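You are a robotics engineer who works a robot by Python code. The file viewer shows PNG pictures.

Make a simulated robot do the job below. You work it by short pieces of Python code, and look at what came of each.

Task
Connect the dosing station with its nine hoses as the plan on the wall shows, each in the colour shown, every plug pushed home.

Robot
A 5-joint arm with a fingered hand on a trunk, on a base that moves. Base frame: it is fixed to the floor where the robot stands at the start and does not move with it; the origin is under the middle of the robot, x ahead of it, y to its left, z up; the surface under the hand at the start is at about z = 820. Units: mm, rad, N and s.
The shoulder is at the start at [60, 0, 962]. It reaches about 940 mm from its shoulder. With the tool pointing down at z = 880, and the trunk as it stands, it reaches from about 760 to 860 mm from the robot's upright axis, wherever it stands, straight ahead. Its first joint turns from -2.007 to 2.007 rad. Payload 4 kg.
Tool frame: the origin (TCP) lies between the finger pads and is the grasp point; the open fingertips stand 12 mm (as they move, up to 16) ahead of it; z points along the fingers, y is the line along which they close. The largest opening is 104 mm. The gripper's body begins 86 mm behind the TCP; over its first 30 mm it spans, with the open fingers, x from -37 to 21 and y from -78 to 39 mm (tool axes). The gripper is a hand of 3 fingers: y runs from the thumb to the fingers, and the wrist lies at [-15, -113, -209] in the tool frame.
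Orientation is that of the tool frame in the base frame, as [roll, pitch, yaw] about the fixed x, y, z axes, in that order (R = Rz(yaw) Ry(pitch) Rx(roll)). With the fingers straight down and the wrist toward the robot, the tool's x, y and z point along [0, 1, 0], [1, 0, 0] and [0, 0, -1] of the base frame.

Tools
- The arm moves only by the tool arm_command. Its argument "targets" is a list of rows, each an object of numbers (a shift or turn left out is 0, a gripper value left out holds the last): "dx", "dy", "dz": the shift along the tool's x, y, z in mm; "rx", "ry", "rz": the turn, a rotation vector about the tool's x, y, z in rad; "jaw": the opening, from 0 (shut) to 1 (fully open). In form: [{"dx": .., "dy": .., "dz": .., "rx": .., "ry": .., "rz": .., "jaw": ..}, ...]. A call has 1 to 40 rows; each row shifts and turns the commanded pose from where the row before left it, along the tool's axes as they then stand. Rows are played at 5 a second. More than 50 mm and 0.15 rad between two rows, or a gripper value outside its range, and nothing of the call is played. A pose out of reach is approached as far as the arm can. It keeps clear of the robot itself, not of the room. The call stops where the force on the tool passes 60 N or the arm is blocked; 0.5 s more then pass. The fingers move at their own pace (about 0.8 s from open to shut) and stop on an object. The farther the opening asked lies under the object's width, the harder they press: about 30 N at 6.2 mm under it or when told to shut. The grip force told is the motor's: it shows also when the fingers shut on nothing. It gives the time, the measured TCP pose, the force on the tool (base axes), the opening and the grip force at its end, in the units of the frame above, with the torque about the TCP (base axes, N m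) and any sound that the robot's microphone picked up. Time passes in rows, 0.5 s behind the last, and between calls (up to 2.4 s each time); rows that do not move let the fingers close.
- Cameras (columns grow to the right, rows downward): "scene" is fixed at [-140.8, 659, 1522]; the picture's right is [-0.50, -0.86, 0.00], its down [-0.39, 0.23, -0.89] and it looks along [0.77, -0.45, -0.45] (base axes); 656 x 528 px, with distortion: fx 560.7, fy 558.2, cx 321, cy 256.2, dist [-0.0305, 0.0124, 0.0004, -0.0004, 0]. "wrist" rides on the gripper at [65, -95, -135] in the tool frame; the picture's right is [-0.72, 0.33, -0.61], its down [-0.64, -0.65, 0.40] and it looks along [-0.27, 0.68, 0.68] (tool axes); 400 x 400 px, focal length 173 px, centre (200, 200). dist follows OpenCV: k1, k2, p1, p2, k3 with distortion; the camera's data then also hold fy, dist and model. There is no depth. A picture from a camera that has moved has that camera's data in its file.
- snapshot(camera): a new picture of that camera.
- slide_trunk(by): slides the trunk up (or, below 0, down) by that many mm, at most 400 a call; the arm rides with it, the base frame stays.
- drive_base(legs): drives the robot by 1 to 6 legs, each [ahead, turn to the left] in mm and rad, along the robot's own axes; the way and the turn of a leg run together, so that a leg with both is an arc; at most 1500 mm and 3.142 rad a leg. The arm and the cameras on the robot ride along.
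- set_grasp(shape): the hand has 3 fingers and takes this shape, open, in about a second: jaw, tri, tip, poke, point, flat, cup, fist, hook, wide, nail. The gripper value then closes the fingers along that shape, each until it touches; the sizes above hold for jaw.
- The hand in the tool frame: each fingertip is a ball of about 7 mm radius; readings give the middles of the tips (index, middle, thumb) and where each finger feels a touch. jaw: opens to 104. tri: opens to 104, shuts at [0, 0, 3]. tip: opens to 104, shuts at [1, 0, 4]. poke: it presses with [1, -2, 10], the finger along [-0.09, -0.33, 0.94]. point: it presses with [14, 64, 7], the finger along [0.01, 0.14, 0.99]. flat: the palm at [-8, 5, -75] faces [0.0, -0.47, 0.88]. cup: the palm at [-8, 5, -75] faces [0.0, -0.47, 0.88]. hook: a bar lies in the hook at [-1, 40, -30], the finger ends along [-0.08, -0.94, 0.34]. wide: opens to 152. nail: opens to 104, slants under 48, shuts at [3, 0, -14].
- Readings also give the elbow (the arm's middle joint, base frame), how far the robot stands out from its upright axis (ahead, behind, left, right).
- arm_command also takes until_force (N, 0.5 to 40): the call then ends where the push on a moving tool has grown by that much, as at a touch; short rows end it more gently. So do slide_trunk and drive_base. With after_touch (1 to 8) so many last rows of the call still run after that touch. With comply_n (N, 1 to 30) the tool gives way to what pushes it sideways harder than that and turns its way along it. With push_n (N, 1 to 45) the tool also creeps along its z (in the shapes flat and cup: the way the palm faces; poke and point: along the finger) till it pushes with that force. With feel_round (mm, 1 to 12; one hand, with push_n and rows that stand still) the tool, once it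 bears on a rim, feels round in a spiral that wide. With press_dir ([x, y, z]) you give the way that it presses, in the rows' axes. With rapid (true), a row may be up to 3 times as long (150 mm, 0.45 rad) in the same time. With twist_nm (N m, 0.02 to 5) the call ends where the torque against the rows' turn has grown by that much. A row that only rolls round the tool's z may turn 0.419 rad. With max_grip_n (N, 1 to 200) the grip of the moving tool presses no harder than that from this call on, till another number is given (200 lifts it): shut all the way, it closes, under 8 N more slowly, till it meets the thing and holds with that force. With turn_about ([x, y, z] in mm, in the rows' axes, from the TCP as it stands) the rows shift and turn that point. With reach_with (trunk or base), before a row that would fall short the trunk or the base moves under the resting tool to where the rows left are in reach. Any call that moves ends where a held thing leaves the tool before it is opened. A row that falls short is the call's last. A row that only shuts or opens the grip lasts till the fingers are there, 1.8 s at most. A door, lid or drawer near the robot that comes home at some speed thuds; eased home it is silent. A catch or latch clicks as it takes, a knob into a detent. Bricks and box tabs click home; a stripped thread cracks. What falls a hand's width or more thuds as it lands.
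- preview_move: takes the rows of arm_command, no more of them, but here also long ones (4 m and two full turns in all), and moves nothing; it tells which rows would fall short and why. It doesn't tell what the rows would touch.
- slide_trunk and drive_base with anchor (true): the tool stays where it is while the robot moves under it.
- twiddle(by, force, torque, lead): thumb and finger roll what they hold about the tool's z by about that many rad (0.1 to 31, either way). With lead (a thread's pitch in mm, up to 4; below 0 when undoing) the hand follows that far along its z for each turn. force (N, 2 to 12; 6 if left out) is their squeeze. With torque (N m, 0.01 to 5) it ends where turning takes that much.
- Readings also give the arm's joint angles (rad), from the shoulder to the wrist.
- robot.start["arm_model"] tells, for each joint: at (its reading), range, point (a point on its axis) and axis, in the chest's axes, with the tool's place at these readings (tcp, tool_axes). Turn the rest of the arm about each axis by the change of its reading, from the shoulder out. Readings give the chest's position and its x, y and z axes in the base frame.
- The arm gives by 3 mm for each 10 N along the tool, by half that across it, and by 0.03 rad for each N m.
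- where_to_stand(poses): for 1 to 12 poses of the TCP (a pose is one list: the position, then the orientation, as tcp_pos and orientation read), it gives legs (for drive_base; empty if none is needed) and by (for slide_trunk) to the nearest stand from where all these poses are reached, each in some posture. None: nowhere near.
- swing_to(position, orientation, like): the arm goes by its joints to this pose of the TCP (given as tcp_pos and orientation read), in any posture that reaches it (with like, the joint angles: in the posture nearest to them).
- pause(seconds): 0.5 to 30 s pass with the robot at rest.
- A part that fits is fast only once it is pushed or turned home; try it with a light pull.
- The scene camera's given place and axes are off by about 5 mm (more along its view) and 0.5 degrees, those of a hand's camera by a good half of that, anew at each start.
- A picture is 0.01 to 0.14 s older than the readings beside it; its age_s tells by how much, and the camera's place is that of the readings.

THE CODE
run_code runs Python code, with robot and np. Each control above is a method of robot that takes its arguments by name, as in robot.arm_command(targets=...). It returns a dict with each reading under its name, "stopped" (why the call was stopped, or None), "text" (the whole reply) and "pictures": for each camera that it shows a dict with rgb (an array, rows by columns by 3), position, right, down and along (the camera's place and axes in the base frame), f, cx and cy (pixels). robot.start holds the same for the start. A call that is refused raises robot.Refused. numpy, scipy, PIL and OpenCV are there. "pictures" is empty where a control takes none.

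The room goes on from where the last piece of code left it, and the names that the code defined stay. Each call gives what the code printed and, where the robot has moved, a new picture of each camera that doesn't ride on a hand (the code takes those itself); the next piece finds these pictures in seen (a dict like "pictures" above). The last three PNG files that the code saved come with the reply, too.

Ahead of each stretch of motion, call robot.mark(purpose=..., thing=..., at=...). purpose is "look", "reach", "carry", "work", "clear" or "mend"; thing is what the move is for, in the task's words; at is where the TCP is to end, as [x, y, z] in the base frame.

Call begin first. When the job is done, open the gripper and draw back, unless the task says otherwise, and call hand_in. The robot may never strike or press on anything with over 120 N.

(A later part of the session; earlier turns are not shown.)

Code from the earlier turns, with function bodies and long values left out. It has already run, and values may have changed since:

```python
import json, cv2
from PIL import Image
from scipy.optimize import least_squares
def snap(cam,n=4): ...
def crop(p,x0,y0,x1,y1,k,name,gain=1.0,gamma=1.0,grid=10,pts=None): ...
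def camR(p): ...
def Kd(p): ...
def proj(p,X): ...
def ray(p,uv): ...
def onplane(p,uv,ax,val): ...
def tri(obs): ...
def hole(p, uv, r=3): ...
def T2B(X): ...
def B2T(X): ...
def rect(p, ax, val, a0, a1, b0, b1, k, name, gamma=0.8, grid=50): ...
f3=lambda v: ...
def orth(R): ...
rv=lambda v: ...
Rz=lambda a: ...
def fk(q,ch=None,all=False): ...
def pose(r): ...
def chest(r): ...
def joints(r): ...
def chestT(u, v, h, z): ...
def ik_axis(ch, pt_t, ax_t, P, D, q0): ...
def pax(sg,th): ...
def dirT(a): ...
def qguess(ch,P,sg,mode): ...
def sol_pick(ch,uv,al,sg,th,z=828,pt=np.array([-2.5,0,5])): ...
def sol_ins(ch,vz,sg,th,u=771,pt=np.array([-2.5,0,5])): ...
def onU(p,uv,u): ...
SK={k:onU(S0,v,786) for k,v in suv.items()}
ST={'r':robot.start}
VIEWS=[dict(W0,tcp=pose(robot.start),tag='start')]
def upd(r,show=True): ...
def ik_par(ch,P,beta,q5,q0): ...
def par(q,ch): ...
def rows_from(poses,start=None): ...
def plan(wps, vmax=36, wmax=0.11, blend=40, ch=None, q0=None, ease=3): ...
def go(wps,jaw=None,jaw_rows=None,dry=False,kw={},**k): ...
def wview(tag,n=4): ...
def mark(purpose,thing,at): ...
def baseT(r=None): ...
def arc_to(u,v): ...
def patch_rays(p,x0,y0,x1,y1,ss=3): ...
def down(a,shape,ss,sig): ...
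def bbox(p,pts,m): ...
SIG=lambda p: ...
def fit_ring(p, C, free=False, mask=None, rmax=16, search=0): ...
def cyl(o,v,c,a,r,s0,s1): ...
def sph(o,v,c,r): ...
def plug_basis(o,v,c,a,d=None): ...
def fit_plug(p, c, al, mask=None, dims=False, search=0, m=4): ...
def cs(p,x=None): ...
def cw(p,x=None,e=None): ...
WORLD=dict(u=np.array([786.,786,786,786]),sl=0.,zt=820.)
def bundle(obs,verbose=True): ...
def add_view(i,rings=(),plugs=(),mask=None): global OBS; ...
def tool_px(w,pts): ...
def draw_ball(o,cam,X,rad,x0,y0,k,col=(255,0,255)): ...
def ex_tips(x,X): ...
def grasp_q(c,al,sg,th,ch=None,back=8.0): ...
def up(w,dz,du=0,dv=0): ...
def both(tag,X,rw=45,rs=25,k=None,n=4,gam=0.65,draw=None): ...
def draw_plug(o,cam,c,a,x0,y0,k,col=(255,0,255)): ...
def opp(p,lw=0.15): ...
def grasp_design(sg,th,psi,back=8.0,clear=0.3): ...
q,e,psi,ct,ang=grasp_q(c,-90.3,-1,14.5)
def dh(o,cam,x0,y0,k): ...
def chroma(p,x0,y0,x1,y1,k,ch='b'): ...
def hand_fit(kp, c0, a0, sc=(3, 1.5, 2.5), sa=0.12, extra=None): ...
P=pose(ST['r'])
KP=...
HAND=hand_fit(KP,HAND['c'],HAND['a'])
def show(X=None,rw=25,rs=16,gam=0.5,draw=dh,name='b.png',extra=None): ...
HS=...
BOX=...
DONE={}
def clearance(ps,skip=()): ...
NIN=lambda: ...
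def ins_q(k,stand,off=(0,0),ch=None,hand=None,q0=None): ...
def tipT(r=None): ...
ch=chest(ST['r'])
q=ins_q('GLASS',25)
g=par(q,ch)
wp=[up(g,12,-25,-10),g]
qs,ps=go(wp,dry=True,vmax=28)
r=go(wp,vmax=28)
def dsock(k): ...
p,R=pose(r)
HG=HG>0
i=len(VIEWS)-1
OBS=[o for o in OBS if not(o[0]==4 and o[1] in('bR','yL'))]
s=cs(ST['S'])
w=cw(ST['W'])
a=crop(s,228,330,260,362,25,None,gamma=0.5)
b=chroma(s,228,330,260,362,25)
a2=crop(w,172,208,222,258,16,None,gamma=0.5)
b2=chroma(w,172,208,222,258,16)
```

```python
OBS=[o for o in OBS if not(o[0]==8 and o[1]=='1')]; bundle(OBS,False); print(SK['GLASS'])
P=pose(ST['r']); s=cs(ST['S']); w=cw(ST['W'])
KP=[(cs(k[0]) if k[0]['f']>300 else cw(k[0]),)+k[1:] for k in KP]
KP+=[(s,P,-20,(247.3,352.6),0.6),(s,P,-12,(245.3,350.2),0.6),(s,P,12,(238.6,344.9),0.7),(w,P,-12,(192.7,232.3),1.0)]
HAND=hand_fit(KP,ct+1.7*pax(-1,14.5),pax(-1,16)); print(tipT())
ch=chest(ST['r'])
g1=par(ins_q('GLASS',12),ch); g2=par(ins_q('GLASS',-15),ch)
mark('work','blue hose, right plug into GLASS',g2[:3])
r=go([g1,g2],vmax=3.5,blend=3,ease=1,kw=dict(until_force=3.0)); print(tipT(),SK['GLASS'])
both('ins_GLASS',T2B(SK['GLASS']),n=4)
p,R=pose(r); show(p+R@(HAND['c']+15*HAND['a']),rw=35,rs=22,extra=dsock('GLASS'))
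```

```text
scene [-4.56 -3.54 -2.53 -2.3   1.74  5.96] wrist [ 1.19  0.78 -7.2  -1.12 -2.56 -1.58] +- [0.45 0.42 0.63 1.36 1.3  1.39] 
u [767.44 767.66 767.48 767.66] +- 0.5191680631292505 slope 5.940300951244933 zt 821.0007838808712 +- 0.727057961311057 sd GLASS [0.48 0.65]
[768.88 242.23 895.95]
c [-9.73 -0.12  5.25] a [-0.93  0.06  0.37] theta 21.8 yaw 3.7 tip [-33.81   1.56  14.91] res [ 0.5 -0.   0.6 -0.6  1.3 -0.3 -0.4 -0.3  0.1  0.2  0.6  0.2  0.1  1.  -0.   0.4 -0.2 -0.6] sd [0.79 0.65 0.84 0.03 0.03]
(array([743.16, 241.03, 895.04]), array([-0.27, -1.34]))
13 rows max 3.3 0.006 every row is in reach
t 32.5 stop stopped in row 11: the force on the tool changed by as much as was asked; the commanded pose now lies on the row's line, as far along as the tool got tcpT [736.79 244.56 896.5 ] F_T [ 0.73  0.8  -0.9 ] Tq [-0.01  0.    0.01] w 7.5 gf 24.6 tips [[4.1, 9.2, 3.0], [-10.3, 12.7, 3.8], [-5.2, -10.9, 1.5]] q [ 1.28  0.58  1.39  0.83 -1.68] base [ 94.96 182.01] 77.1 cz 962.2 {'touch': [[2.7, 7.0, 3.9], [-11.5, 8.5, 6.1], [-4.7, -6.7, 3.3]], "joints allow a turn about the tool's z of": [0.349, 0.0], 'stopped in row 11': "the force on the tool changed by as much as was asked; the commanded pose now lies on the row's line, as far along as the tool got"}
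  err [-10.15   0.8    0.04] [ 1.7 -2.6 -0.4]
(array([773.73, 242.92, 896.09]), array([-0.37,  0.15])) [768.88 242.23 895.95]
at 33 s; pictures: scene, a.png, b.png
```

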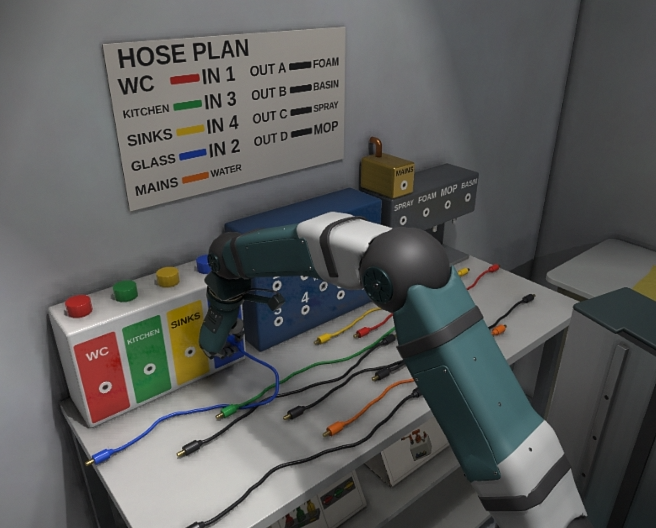

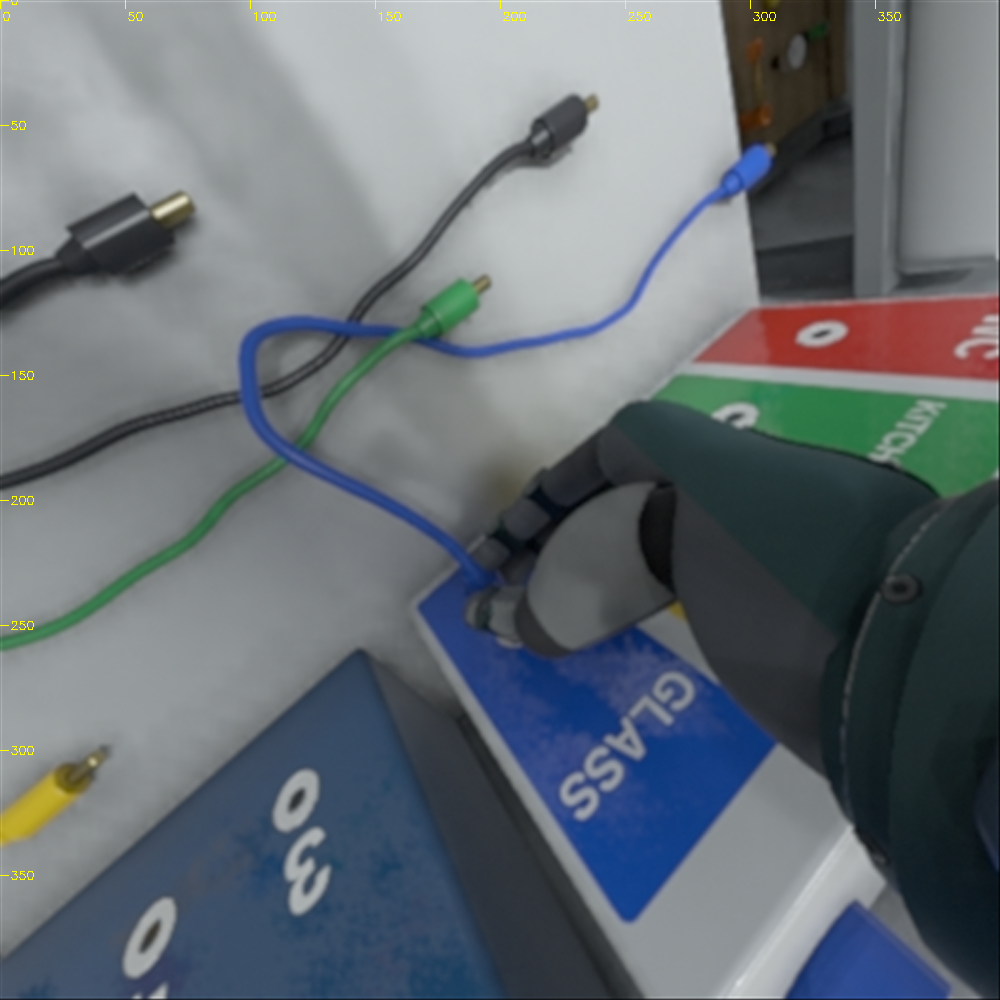

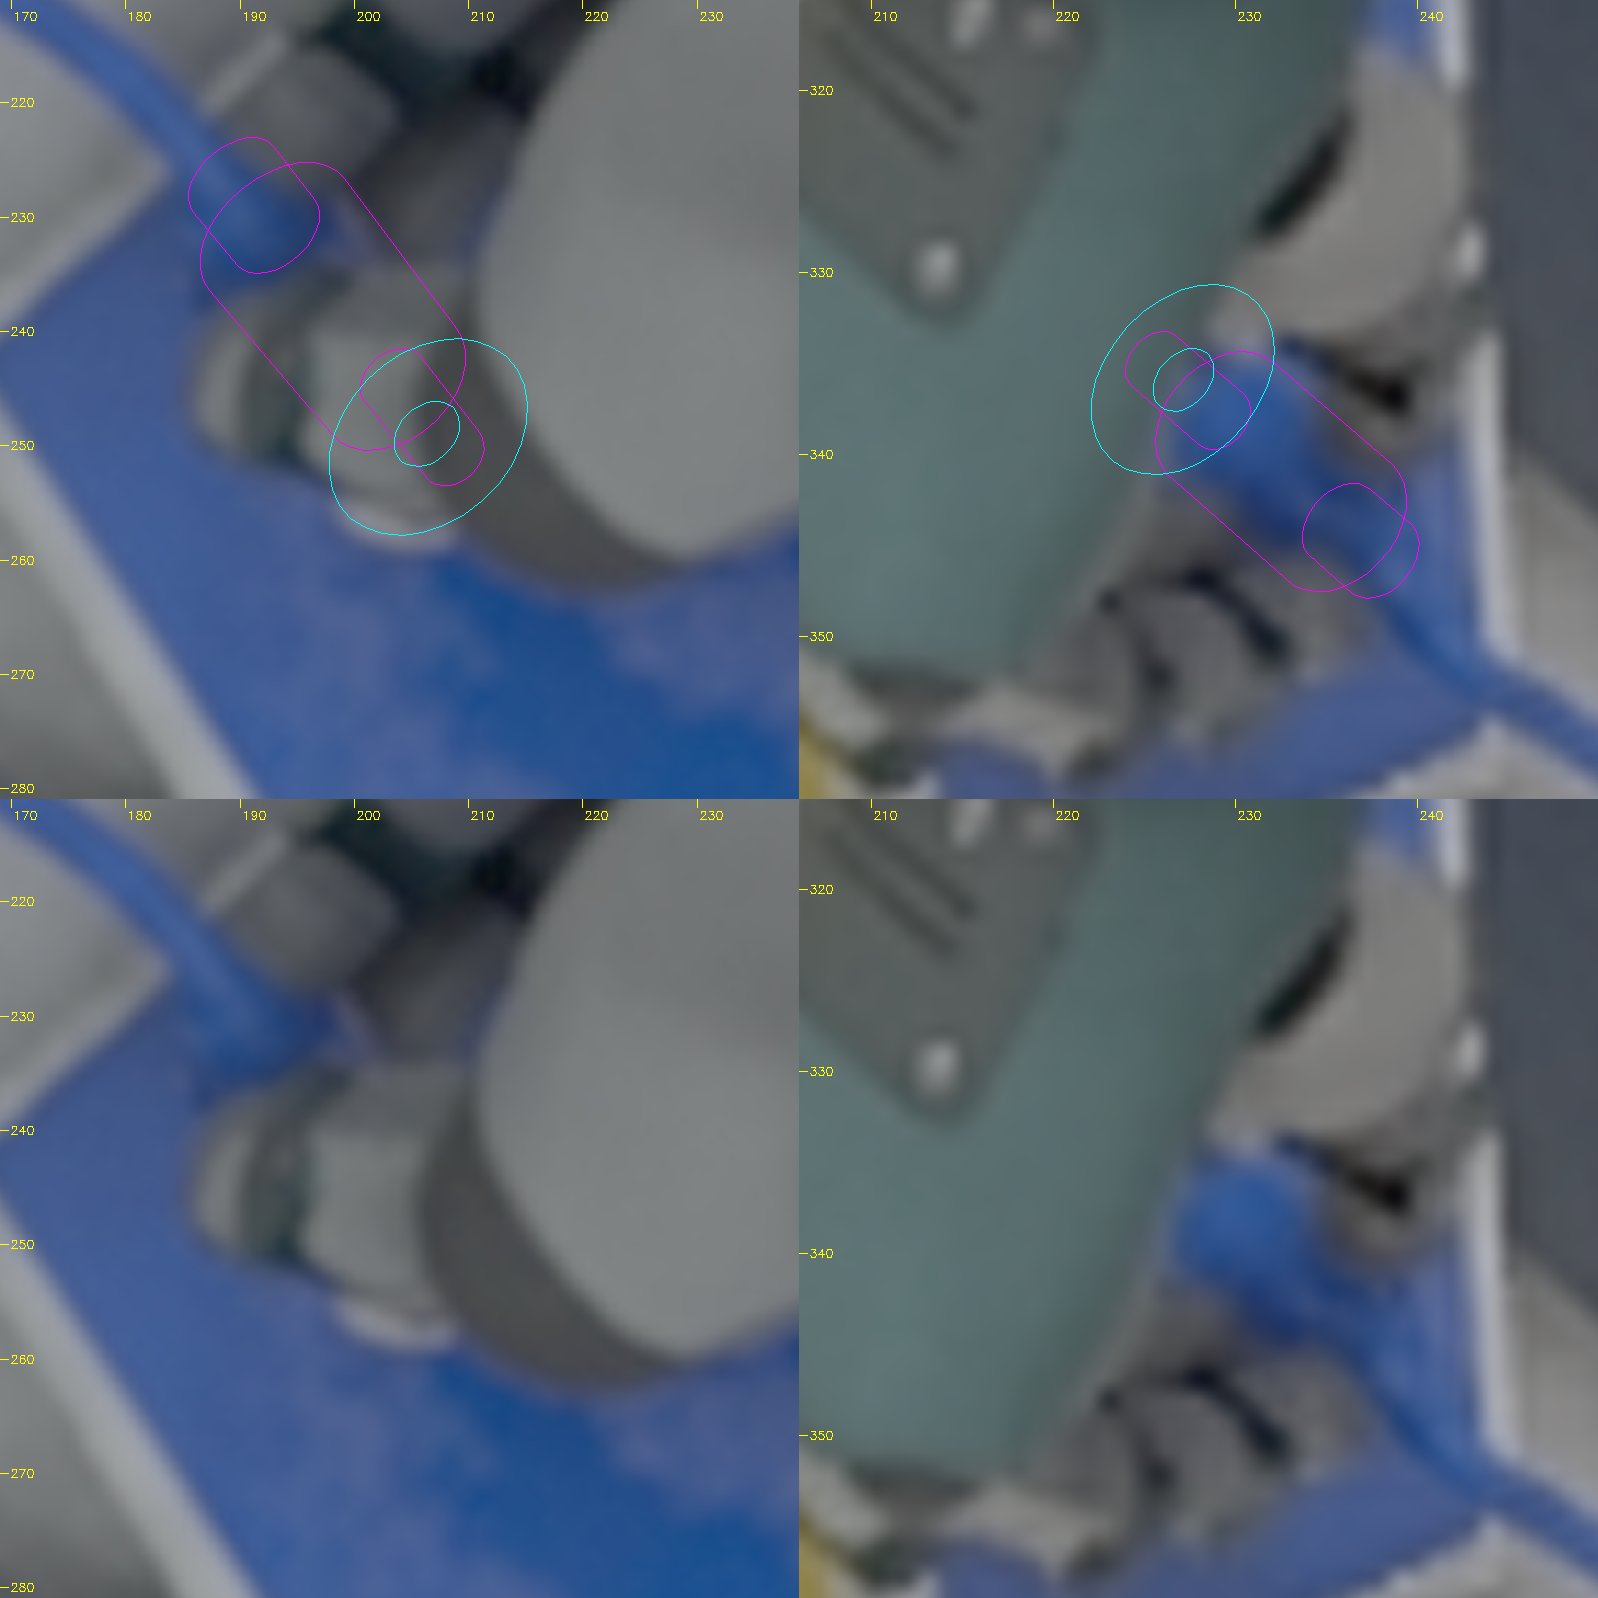

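```python
def shift_rows(d,n,start=None):
    # straight shift d (base) keeping plug direction, n rows
    ch=chest(ST['r']); q0=joints(ST['r']); p,R=pose(ST['r']); pt=HAND['c']+26*HAND['a']
    pf,Rf=fk(q0,ch); P=pf+Rf@pt; D=Rf@HAND['a']; ps=[]; q=q0
    for i in range(1,n+1):
        q,e=ik_axis(ch,pt,HAND['a'],P+np.array(d)*i/n,D,q); assert e<0.05,(q,e); ps.append(fk(q,ch))
    return rows_from(ps,start=(pf,Rf))
r=upd(robot.arm_command(targets=shift_rows(NIN()*14,8),until_force=15)); print(tipT(),SK['GLASS'])
both('ins_GLASS2',T2B(SK['GLASS']),n=4)
p,R=pose(r); show(p+R@(HAND['c']+15*HAND['a']),rw=35,rs=22,extra=dsock('GLASS'))
```

```text
t 37.8 stop stopped in row 8: the force on the tool changed by as much as was asked; the commanded pose now lies on the row's line, as far along as the tool got tcpT [741.34 244.56 896.9 ] F_T [-3.17  1.1   1.4 ] Tq [0.02 0.05 0.02] w 7.5 gf 24.6 tips [[4.1, 9.2, 3.0], [-10.3, 12.7, 3.8], [-5.2, -10.9, 1.5]] q [ 1.28  0.6   1.35  0.86 -1.68] base [ 94.96 182.01] 77.1 cz 962.3 {'touch': [[3.0, 6.9, 4.6], [-10.1, 8.9, 6.5], [-4.1, -7.5, 2.9]], "joints allow a turn about the tool's z of": [0.349, 0.0], 'stopped in row 8': "the force on the tool changed by as much as was asked; the commanded pose now lies on the row's line, as far along as the tool got"}
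(array([778.29, 243.09, 896.1 ]), array([-0.1 , -0.46])) [768.88 242.23 895.95]
at 39 s; pictures: scene, a.png, b.png
```

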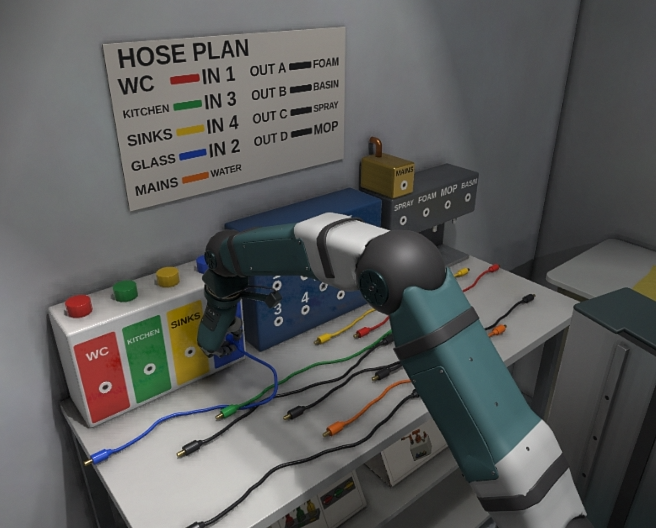

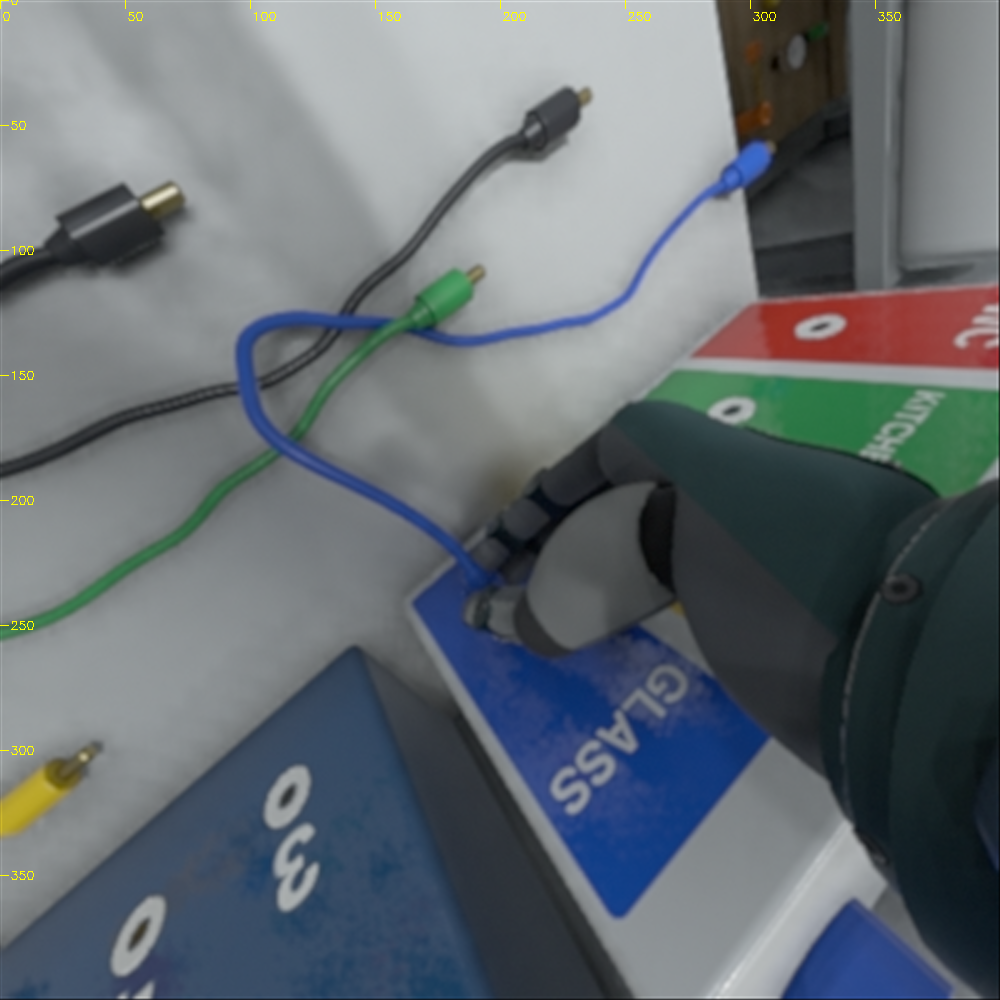

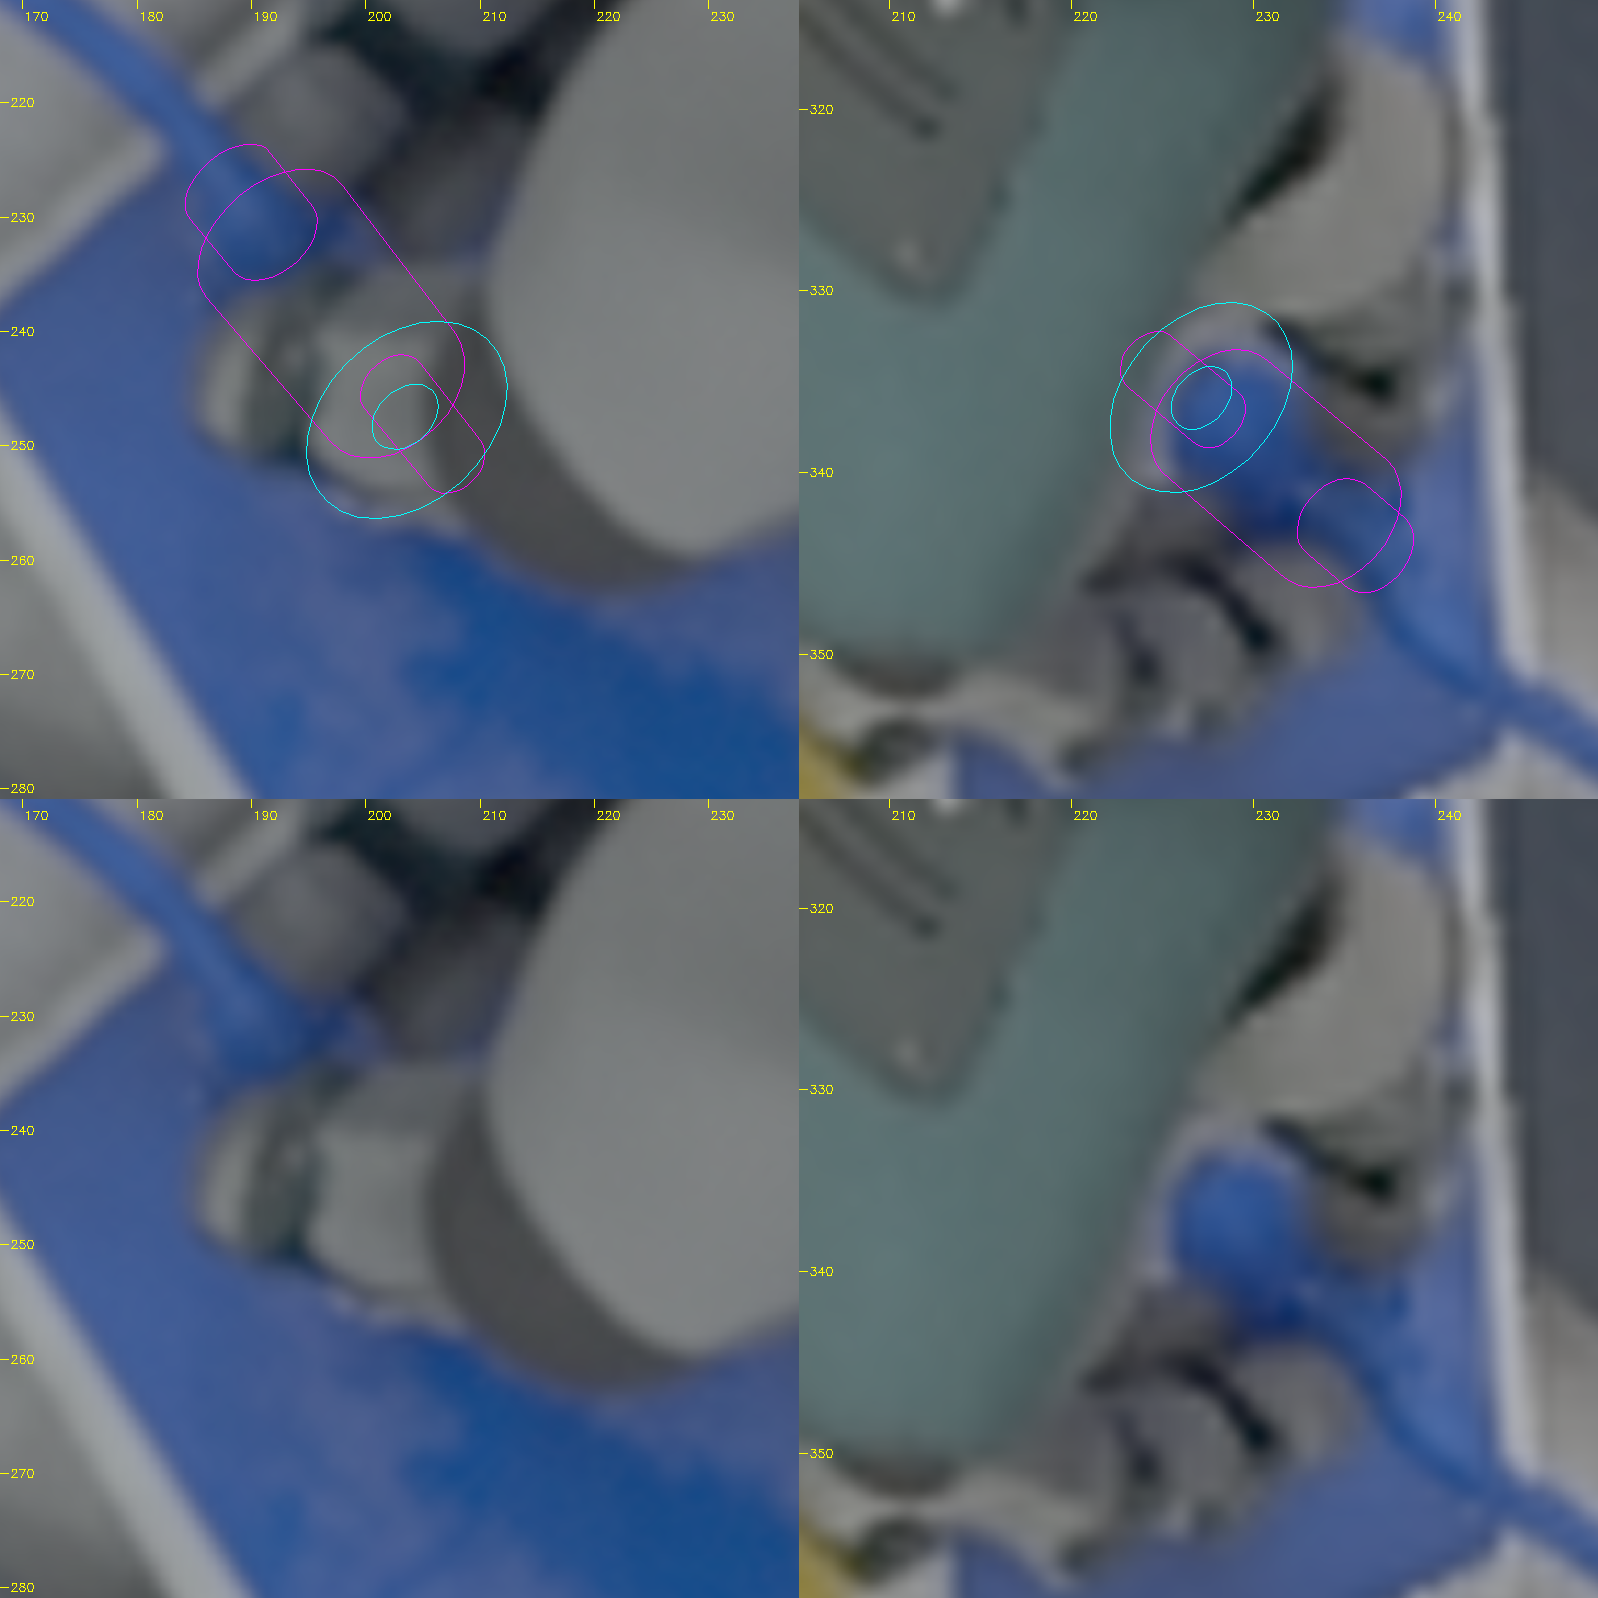

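```python
p,R=pose(ST['r']); pd=R.T@NIN()
r=upd(robot.arm_command(targets=[{}]*8,push_n=25,press_dir=[float(x) for x in pd])); print(tipT(),SK['GLASS'])
both('ins_GLASS3',T2B(SK['GLASS']),n=4)
p,R=pose(r); show(p+R@(HAND['c']+15*HAND['a']),rw=35,rs=22,extra=dsock('GLASS'))
```

```text
t 41.6 stop None tcpT [746.41 244.59 897.8 ] F_T [-22.8    2.42   0.6 ] Tq [-0.06  0.15  0.07] w 7.6 gf 24.8 tips [[4.1, 9.2, 3.0], [-10.7, 12.4, 4.1], [-3.5, -10.3, 1.1]] q [ 1.28  0.63  1.31  0.87 -1.68] base [ 94.96 182.01] 77.1 cz 961.9 {'mean force': [-16.29, -0.81, 0.82], 'touch': [[2.8, 6.8, 4.0], [-9.8, 8.2, 6.0], [-3.4, -6.7, 3.9]], "joints allow a turn about the tool's z of": [0.349, 0.0], 'heard': 'snap'}
(array([783.35, 242.97, 896.96]), array([-0.33, -0.52])) [768.88 242.23 895.95]
at 42 s; pictures: scene, a.png, b.png
```

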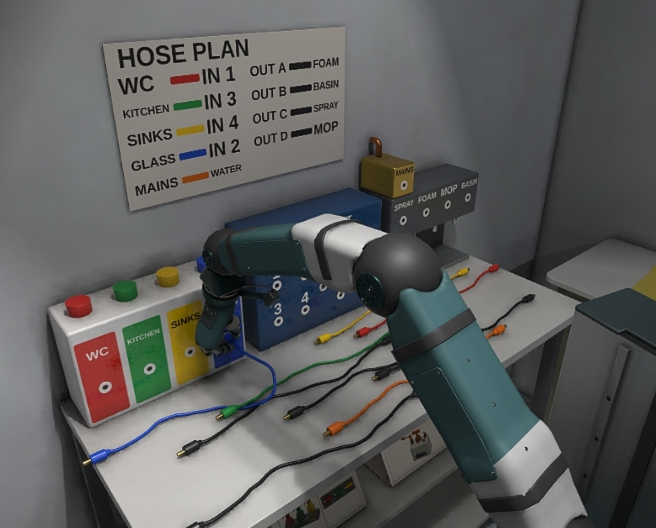

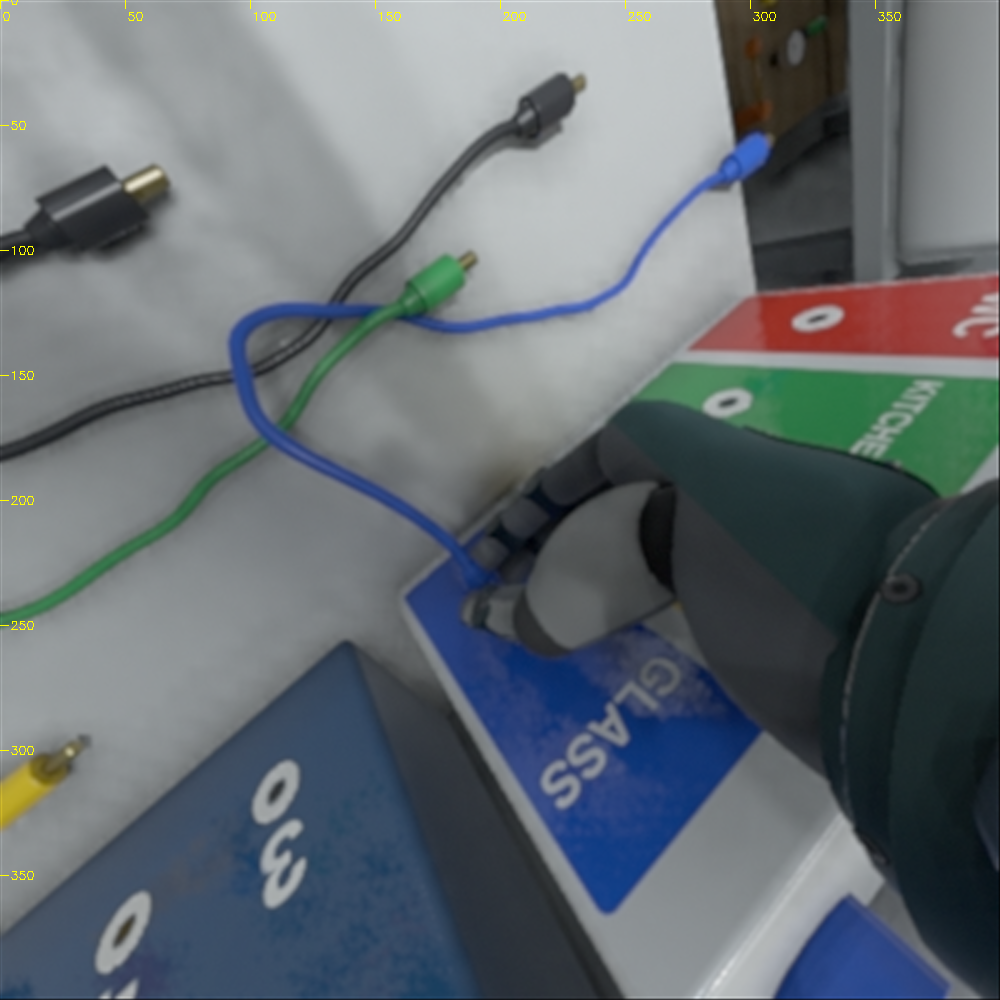

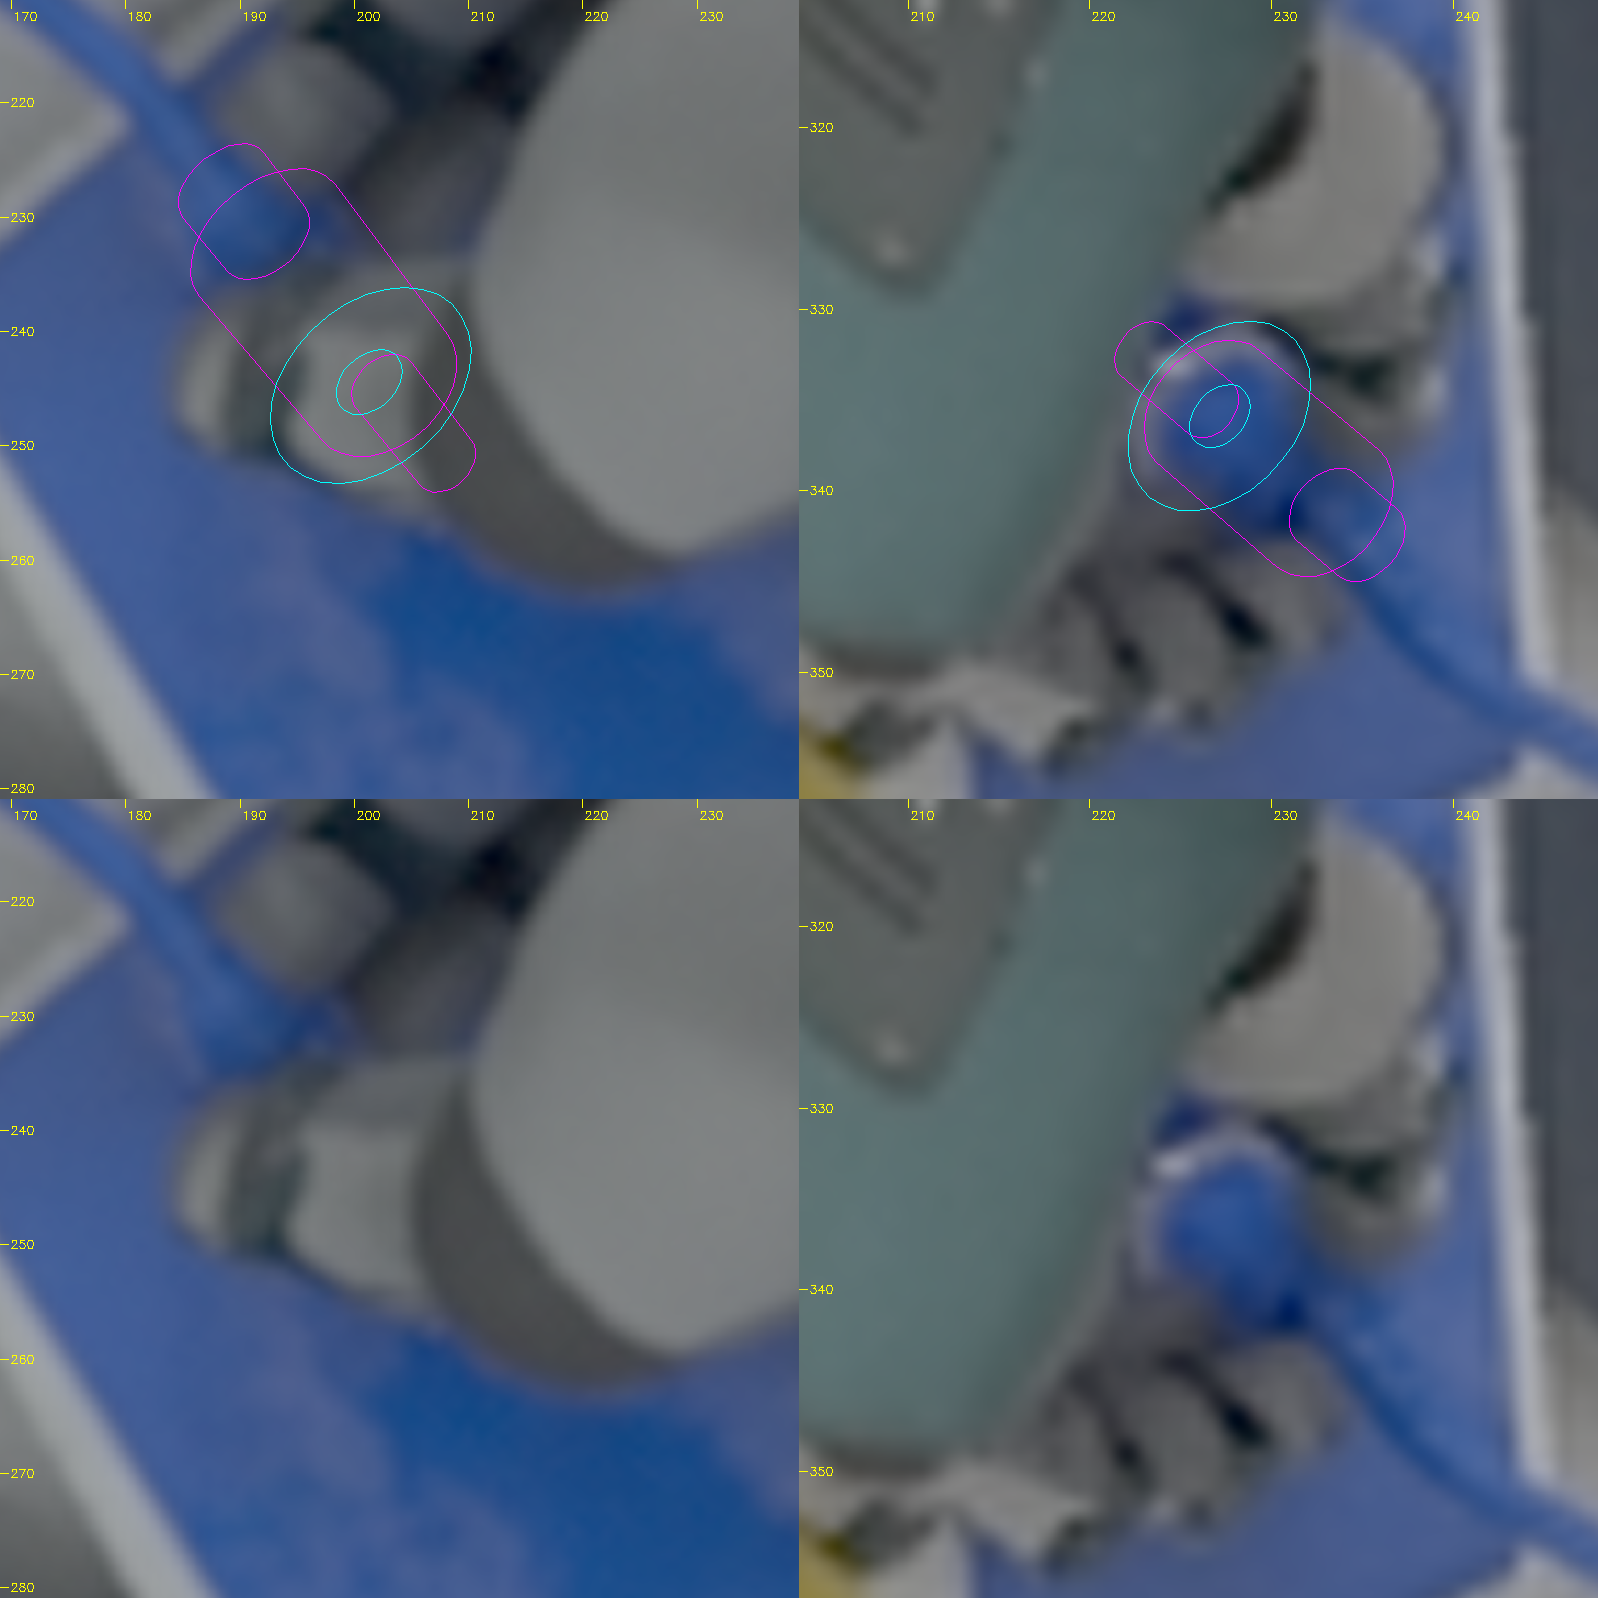

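```python
mark('work','blue hose, light pull on the plug in GLASS',pose(ST['r'])[0]-NIN()*3)
r=upd(robot.arm_command(targets=shift_rows(-NIN()*6,4),until_force=27)); print(tipT())
```

```text
t 42.9 stop None tcpT [745.96 244.96 898.4 ] F_T [-7.6  3.2 -0.5] Tq [0.01 0.05 0.07] w 7.6 gf 24.5 tips [[4.1, 9.2, 3.0], [-11.2, 12.8, 3.2], [-3.5, -10.3, 1.1]] q [ 1.28  0.61  1.33  0.86 -1.68] base [ 94.96 182.01] 77.1 cz 962.7 {'touch': [[3.3, 7.4, 3.9], [-10.4, 8.8, 5.8], [-3.6, -7.1, 3.4]], "joints allow a turn about the tool's z of": [0.349, 0.0]}
(array([782.91, 243.48, 897.82]), array([-0.12, -0.11]))
at 43 s; pictures: scene
```

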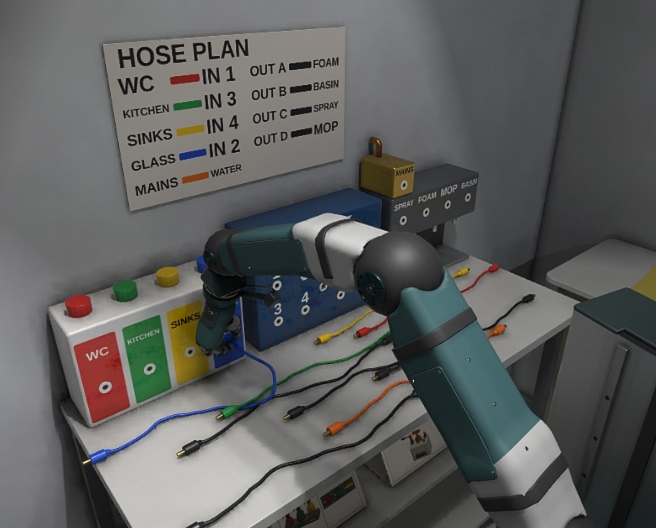

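```python
r=upd(robot.arm_command(targets=shift_rows(-NIN()*4.5,2)+[{},{}])); print(tipT())
```

```text
t 43.8 stop None tcpT [744.92 245.43 899.3 ] F_T [1.57 0.36 1.  ] Tq [0.03 0.04 0.06] w 7.4 gf 24.9 tips [[4.1, 9.2, 3.0], [-11.2, 12.8, 3.2], [-5.0, -11.0, 1.2]] q [ 1.28  0.61  1.34  0.85 -1.68] base [ 94.96 182.01] 77.1 cz 962.3 {'mean force': [1.46, 1.56, 0.21], 'touch': [[3.3, 7.0, 3.9], [-9.8, 8.5, 5.9], [-4.4, -7.3, 3.6]], "joints allow a turn about the tool's z of": [0.349, 0.0]}
(array([781.87, 243.93, 898.91]), array([-0.14,  0.18]))
at 44 s; pictures: scene
```

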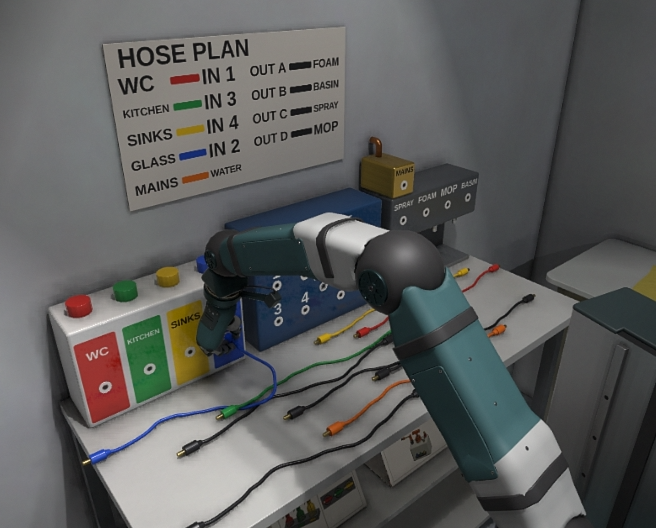

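```python
r=upd(robot.arm_command(targets=shift_rows(-NIN()*1.7,1)+[{},{}])); print(tipT())
both('pull_GLASS',T2B(SK['GLASS']),n=4)
p,R=pose(r); show(p+R@(HAND['c']+15*HAND['a']),rw=35,rs=22,extra=dsock('GLASS'))
```

```text
t 44.5 stop None tcpT [744.6  245.37 899.2 ] F_T [ 4.23  1.17 -0.2 ] Tq [-0.01  0.    0.06] w 7.3 gf 24.6 tips [[4.1, 9.2, 3.0], [-11.2, 12.8, 3.2], [-5.0, -11.0, 1.2]] q [ 1.28  0.6   1.35  0.84 -1.68] base [ 94.96 182.01] 77.1 cz 962.3 {'mean force': [5.13, 1.91, 0.89], 'touch': [[2.6, 7.5, 4.7], [-11.5, 8.9, 6.0], [-5.2, -6.5, 3.2]], "joints allow a turn about the tool's z of": [0.349, 0.0]}
(array([781.55, 243.8 , 898.81]), array([-0.25,  0.18]))
at 45 s; pictures: scene, a.png, b.png
```

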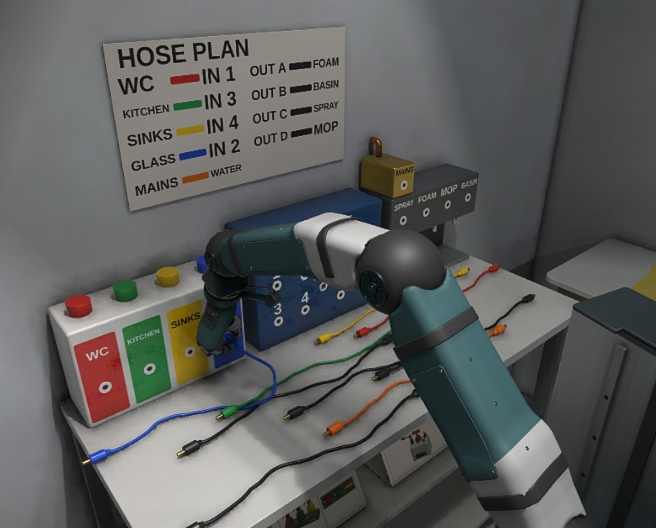

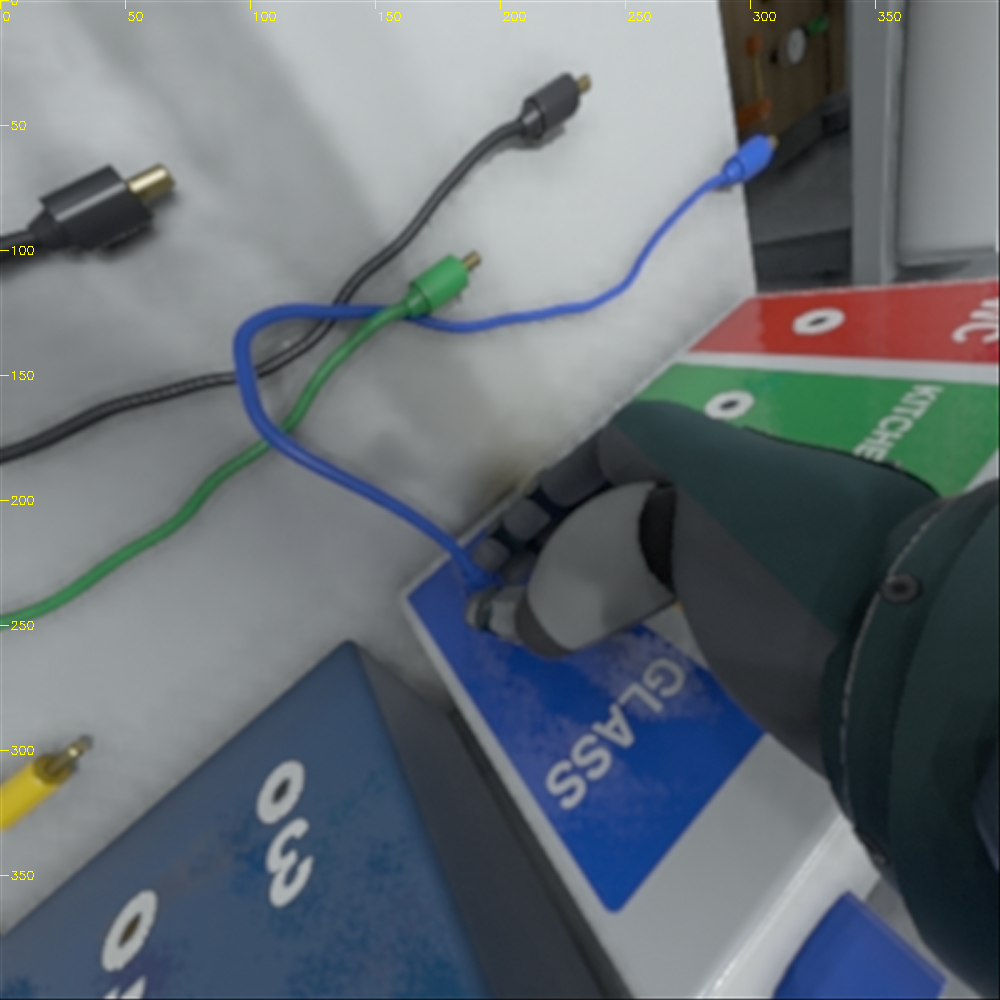

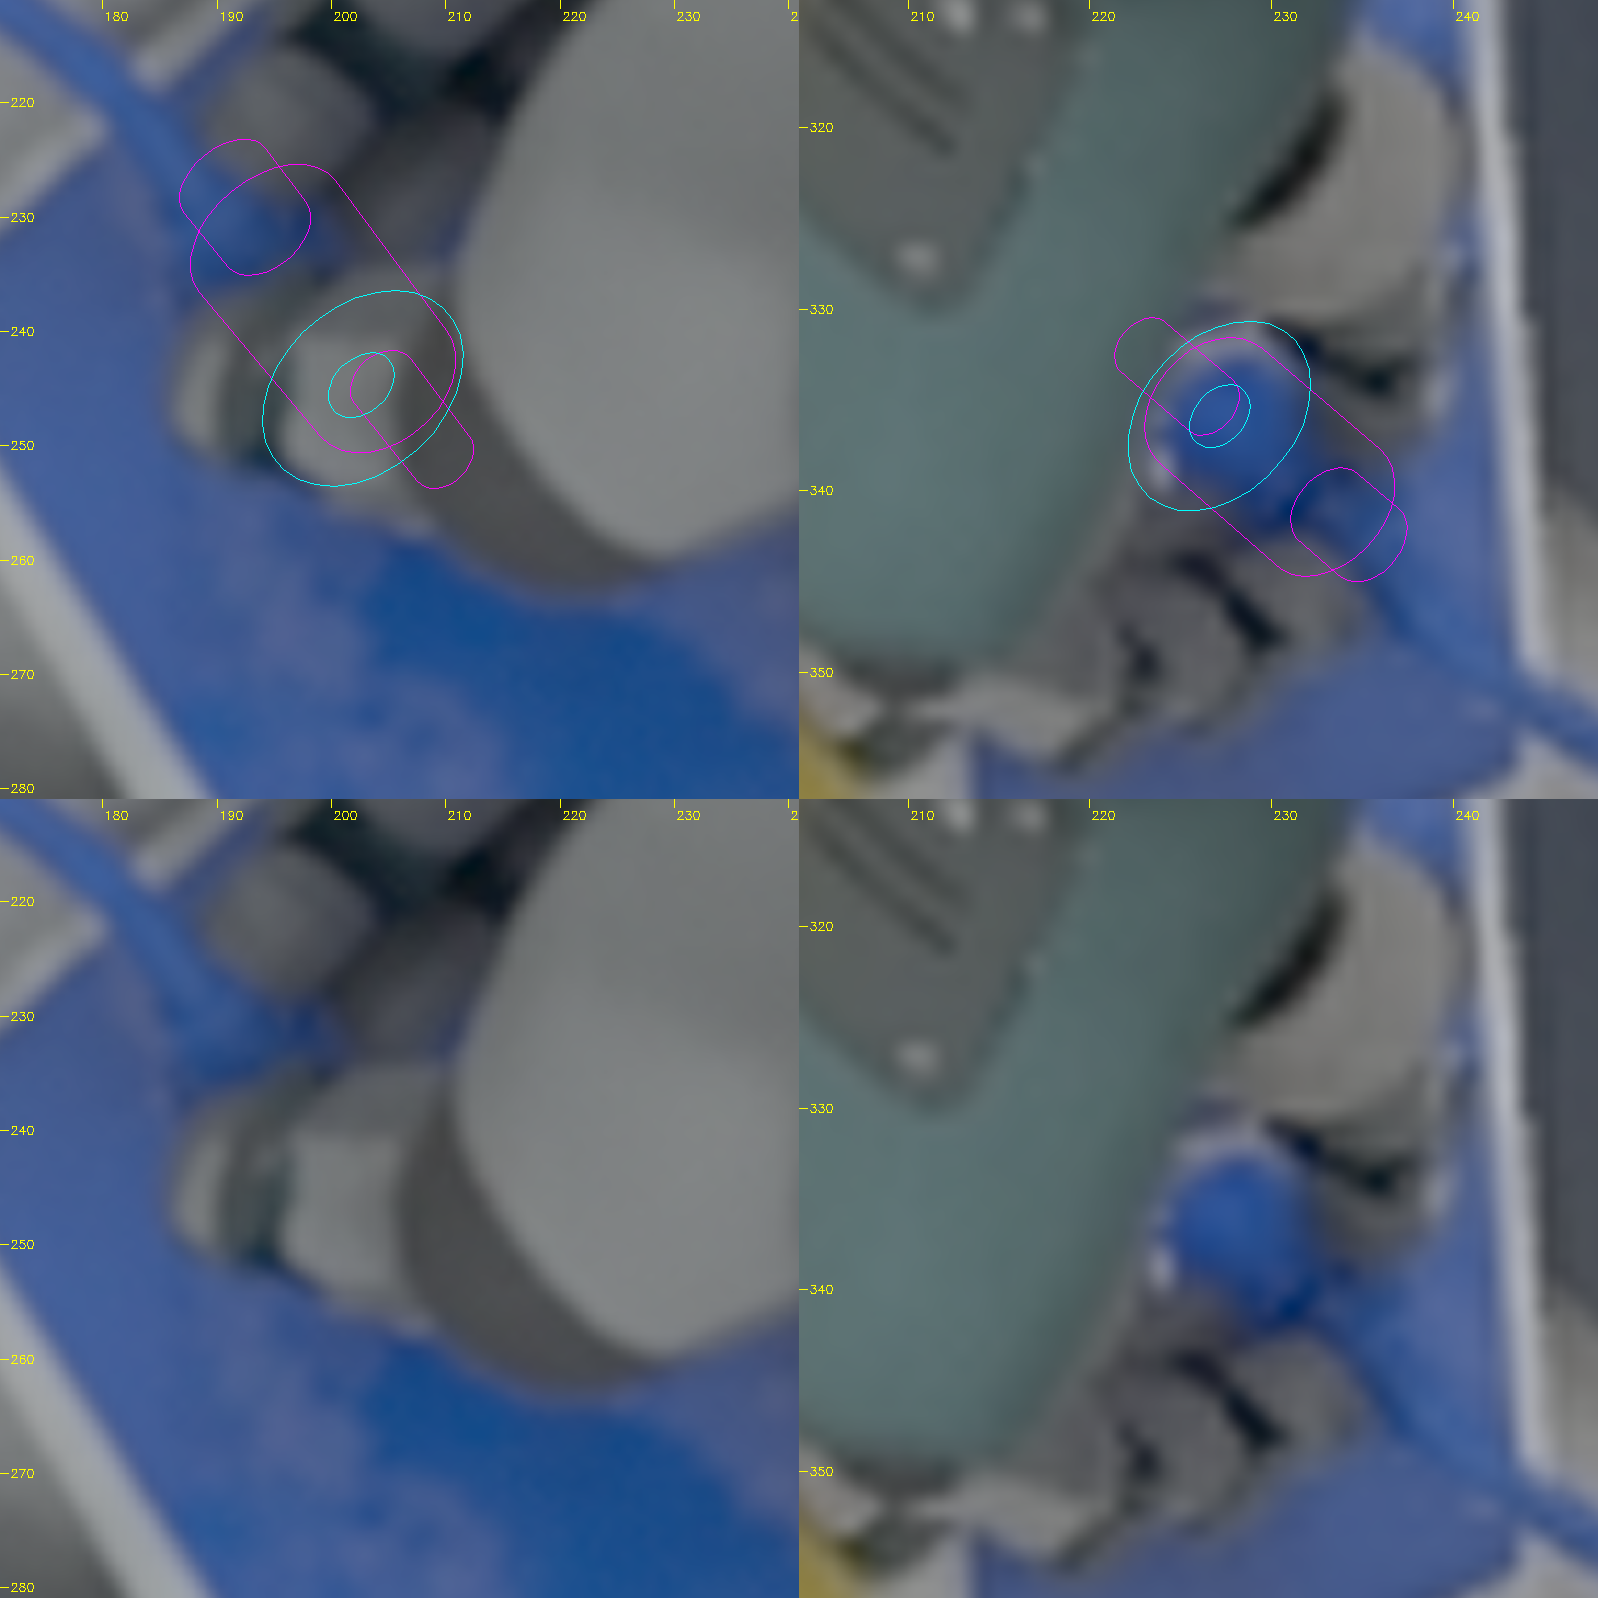

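```python
DONE['GLASS']='blue'
def release_wps(d1=32,u_back=25,upz=45):
    ch=chest(ST['r']); g=par(joints(ST['r']),ch); p,R=pose(ST['r'])
    w1=g+np.r_[-R[:,2]*d1,0,0]; return [w1,up(w1,upz,-u_back)]
def release(more=(),jaw=0.3,vmax=26,**k):
    wps=release_wps(**k)+list(more); qs,ps=plan(wps,vmax=vmax,blend=20); rows=[dict(jaw=jaw),{}]+rows_from(ps)
    print(clearance(ps[1:]),len(rows)); assert 'every row' in robot.preview_move(targets=rows)['text']
    r=upd(robot.arm_command(targets=rows)); return r
g=par(joints(ST['r']),chest(ST['r']))
tgt=np.r_[T2B([650,225,990]),2.75,-1.0]
mark('clear','blue hose, plug in GLASS',tgt[:3])
r=release([tgt])
both('after_GLASS',T2B(SK['GLASS']),n=4)
rect(cs(ST['S']),2,826,-100,600,420,800,2.4,'c.png')
```

```text
{'can': (12.6, 1), 'plug GLASS': (8.5, 0)} 14
t 48.7 stop None tcpT [649.35 224.91 990.5 ] F_T [ 0.05 -0.31  0.2 ] Tq [-0.   -0.02  0.  ] w 32.8 gf 0.0 tips [[6.2, 23.5, 4.0], [-11.1, 23.0, 4.2], [0.5, -24.7, 2.8]] q [ 1.33  0.28  1.57  0.91 -1.  ] base [ 94.96 182.01] 77.1 cz 962.3 {"joints allow a turn about the tool's z of": [0.0, 0.0]}
at 49 s; pictures: scene, b.png, a.png, c.png
```

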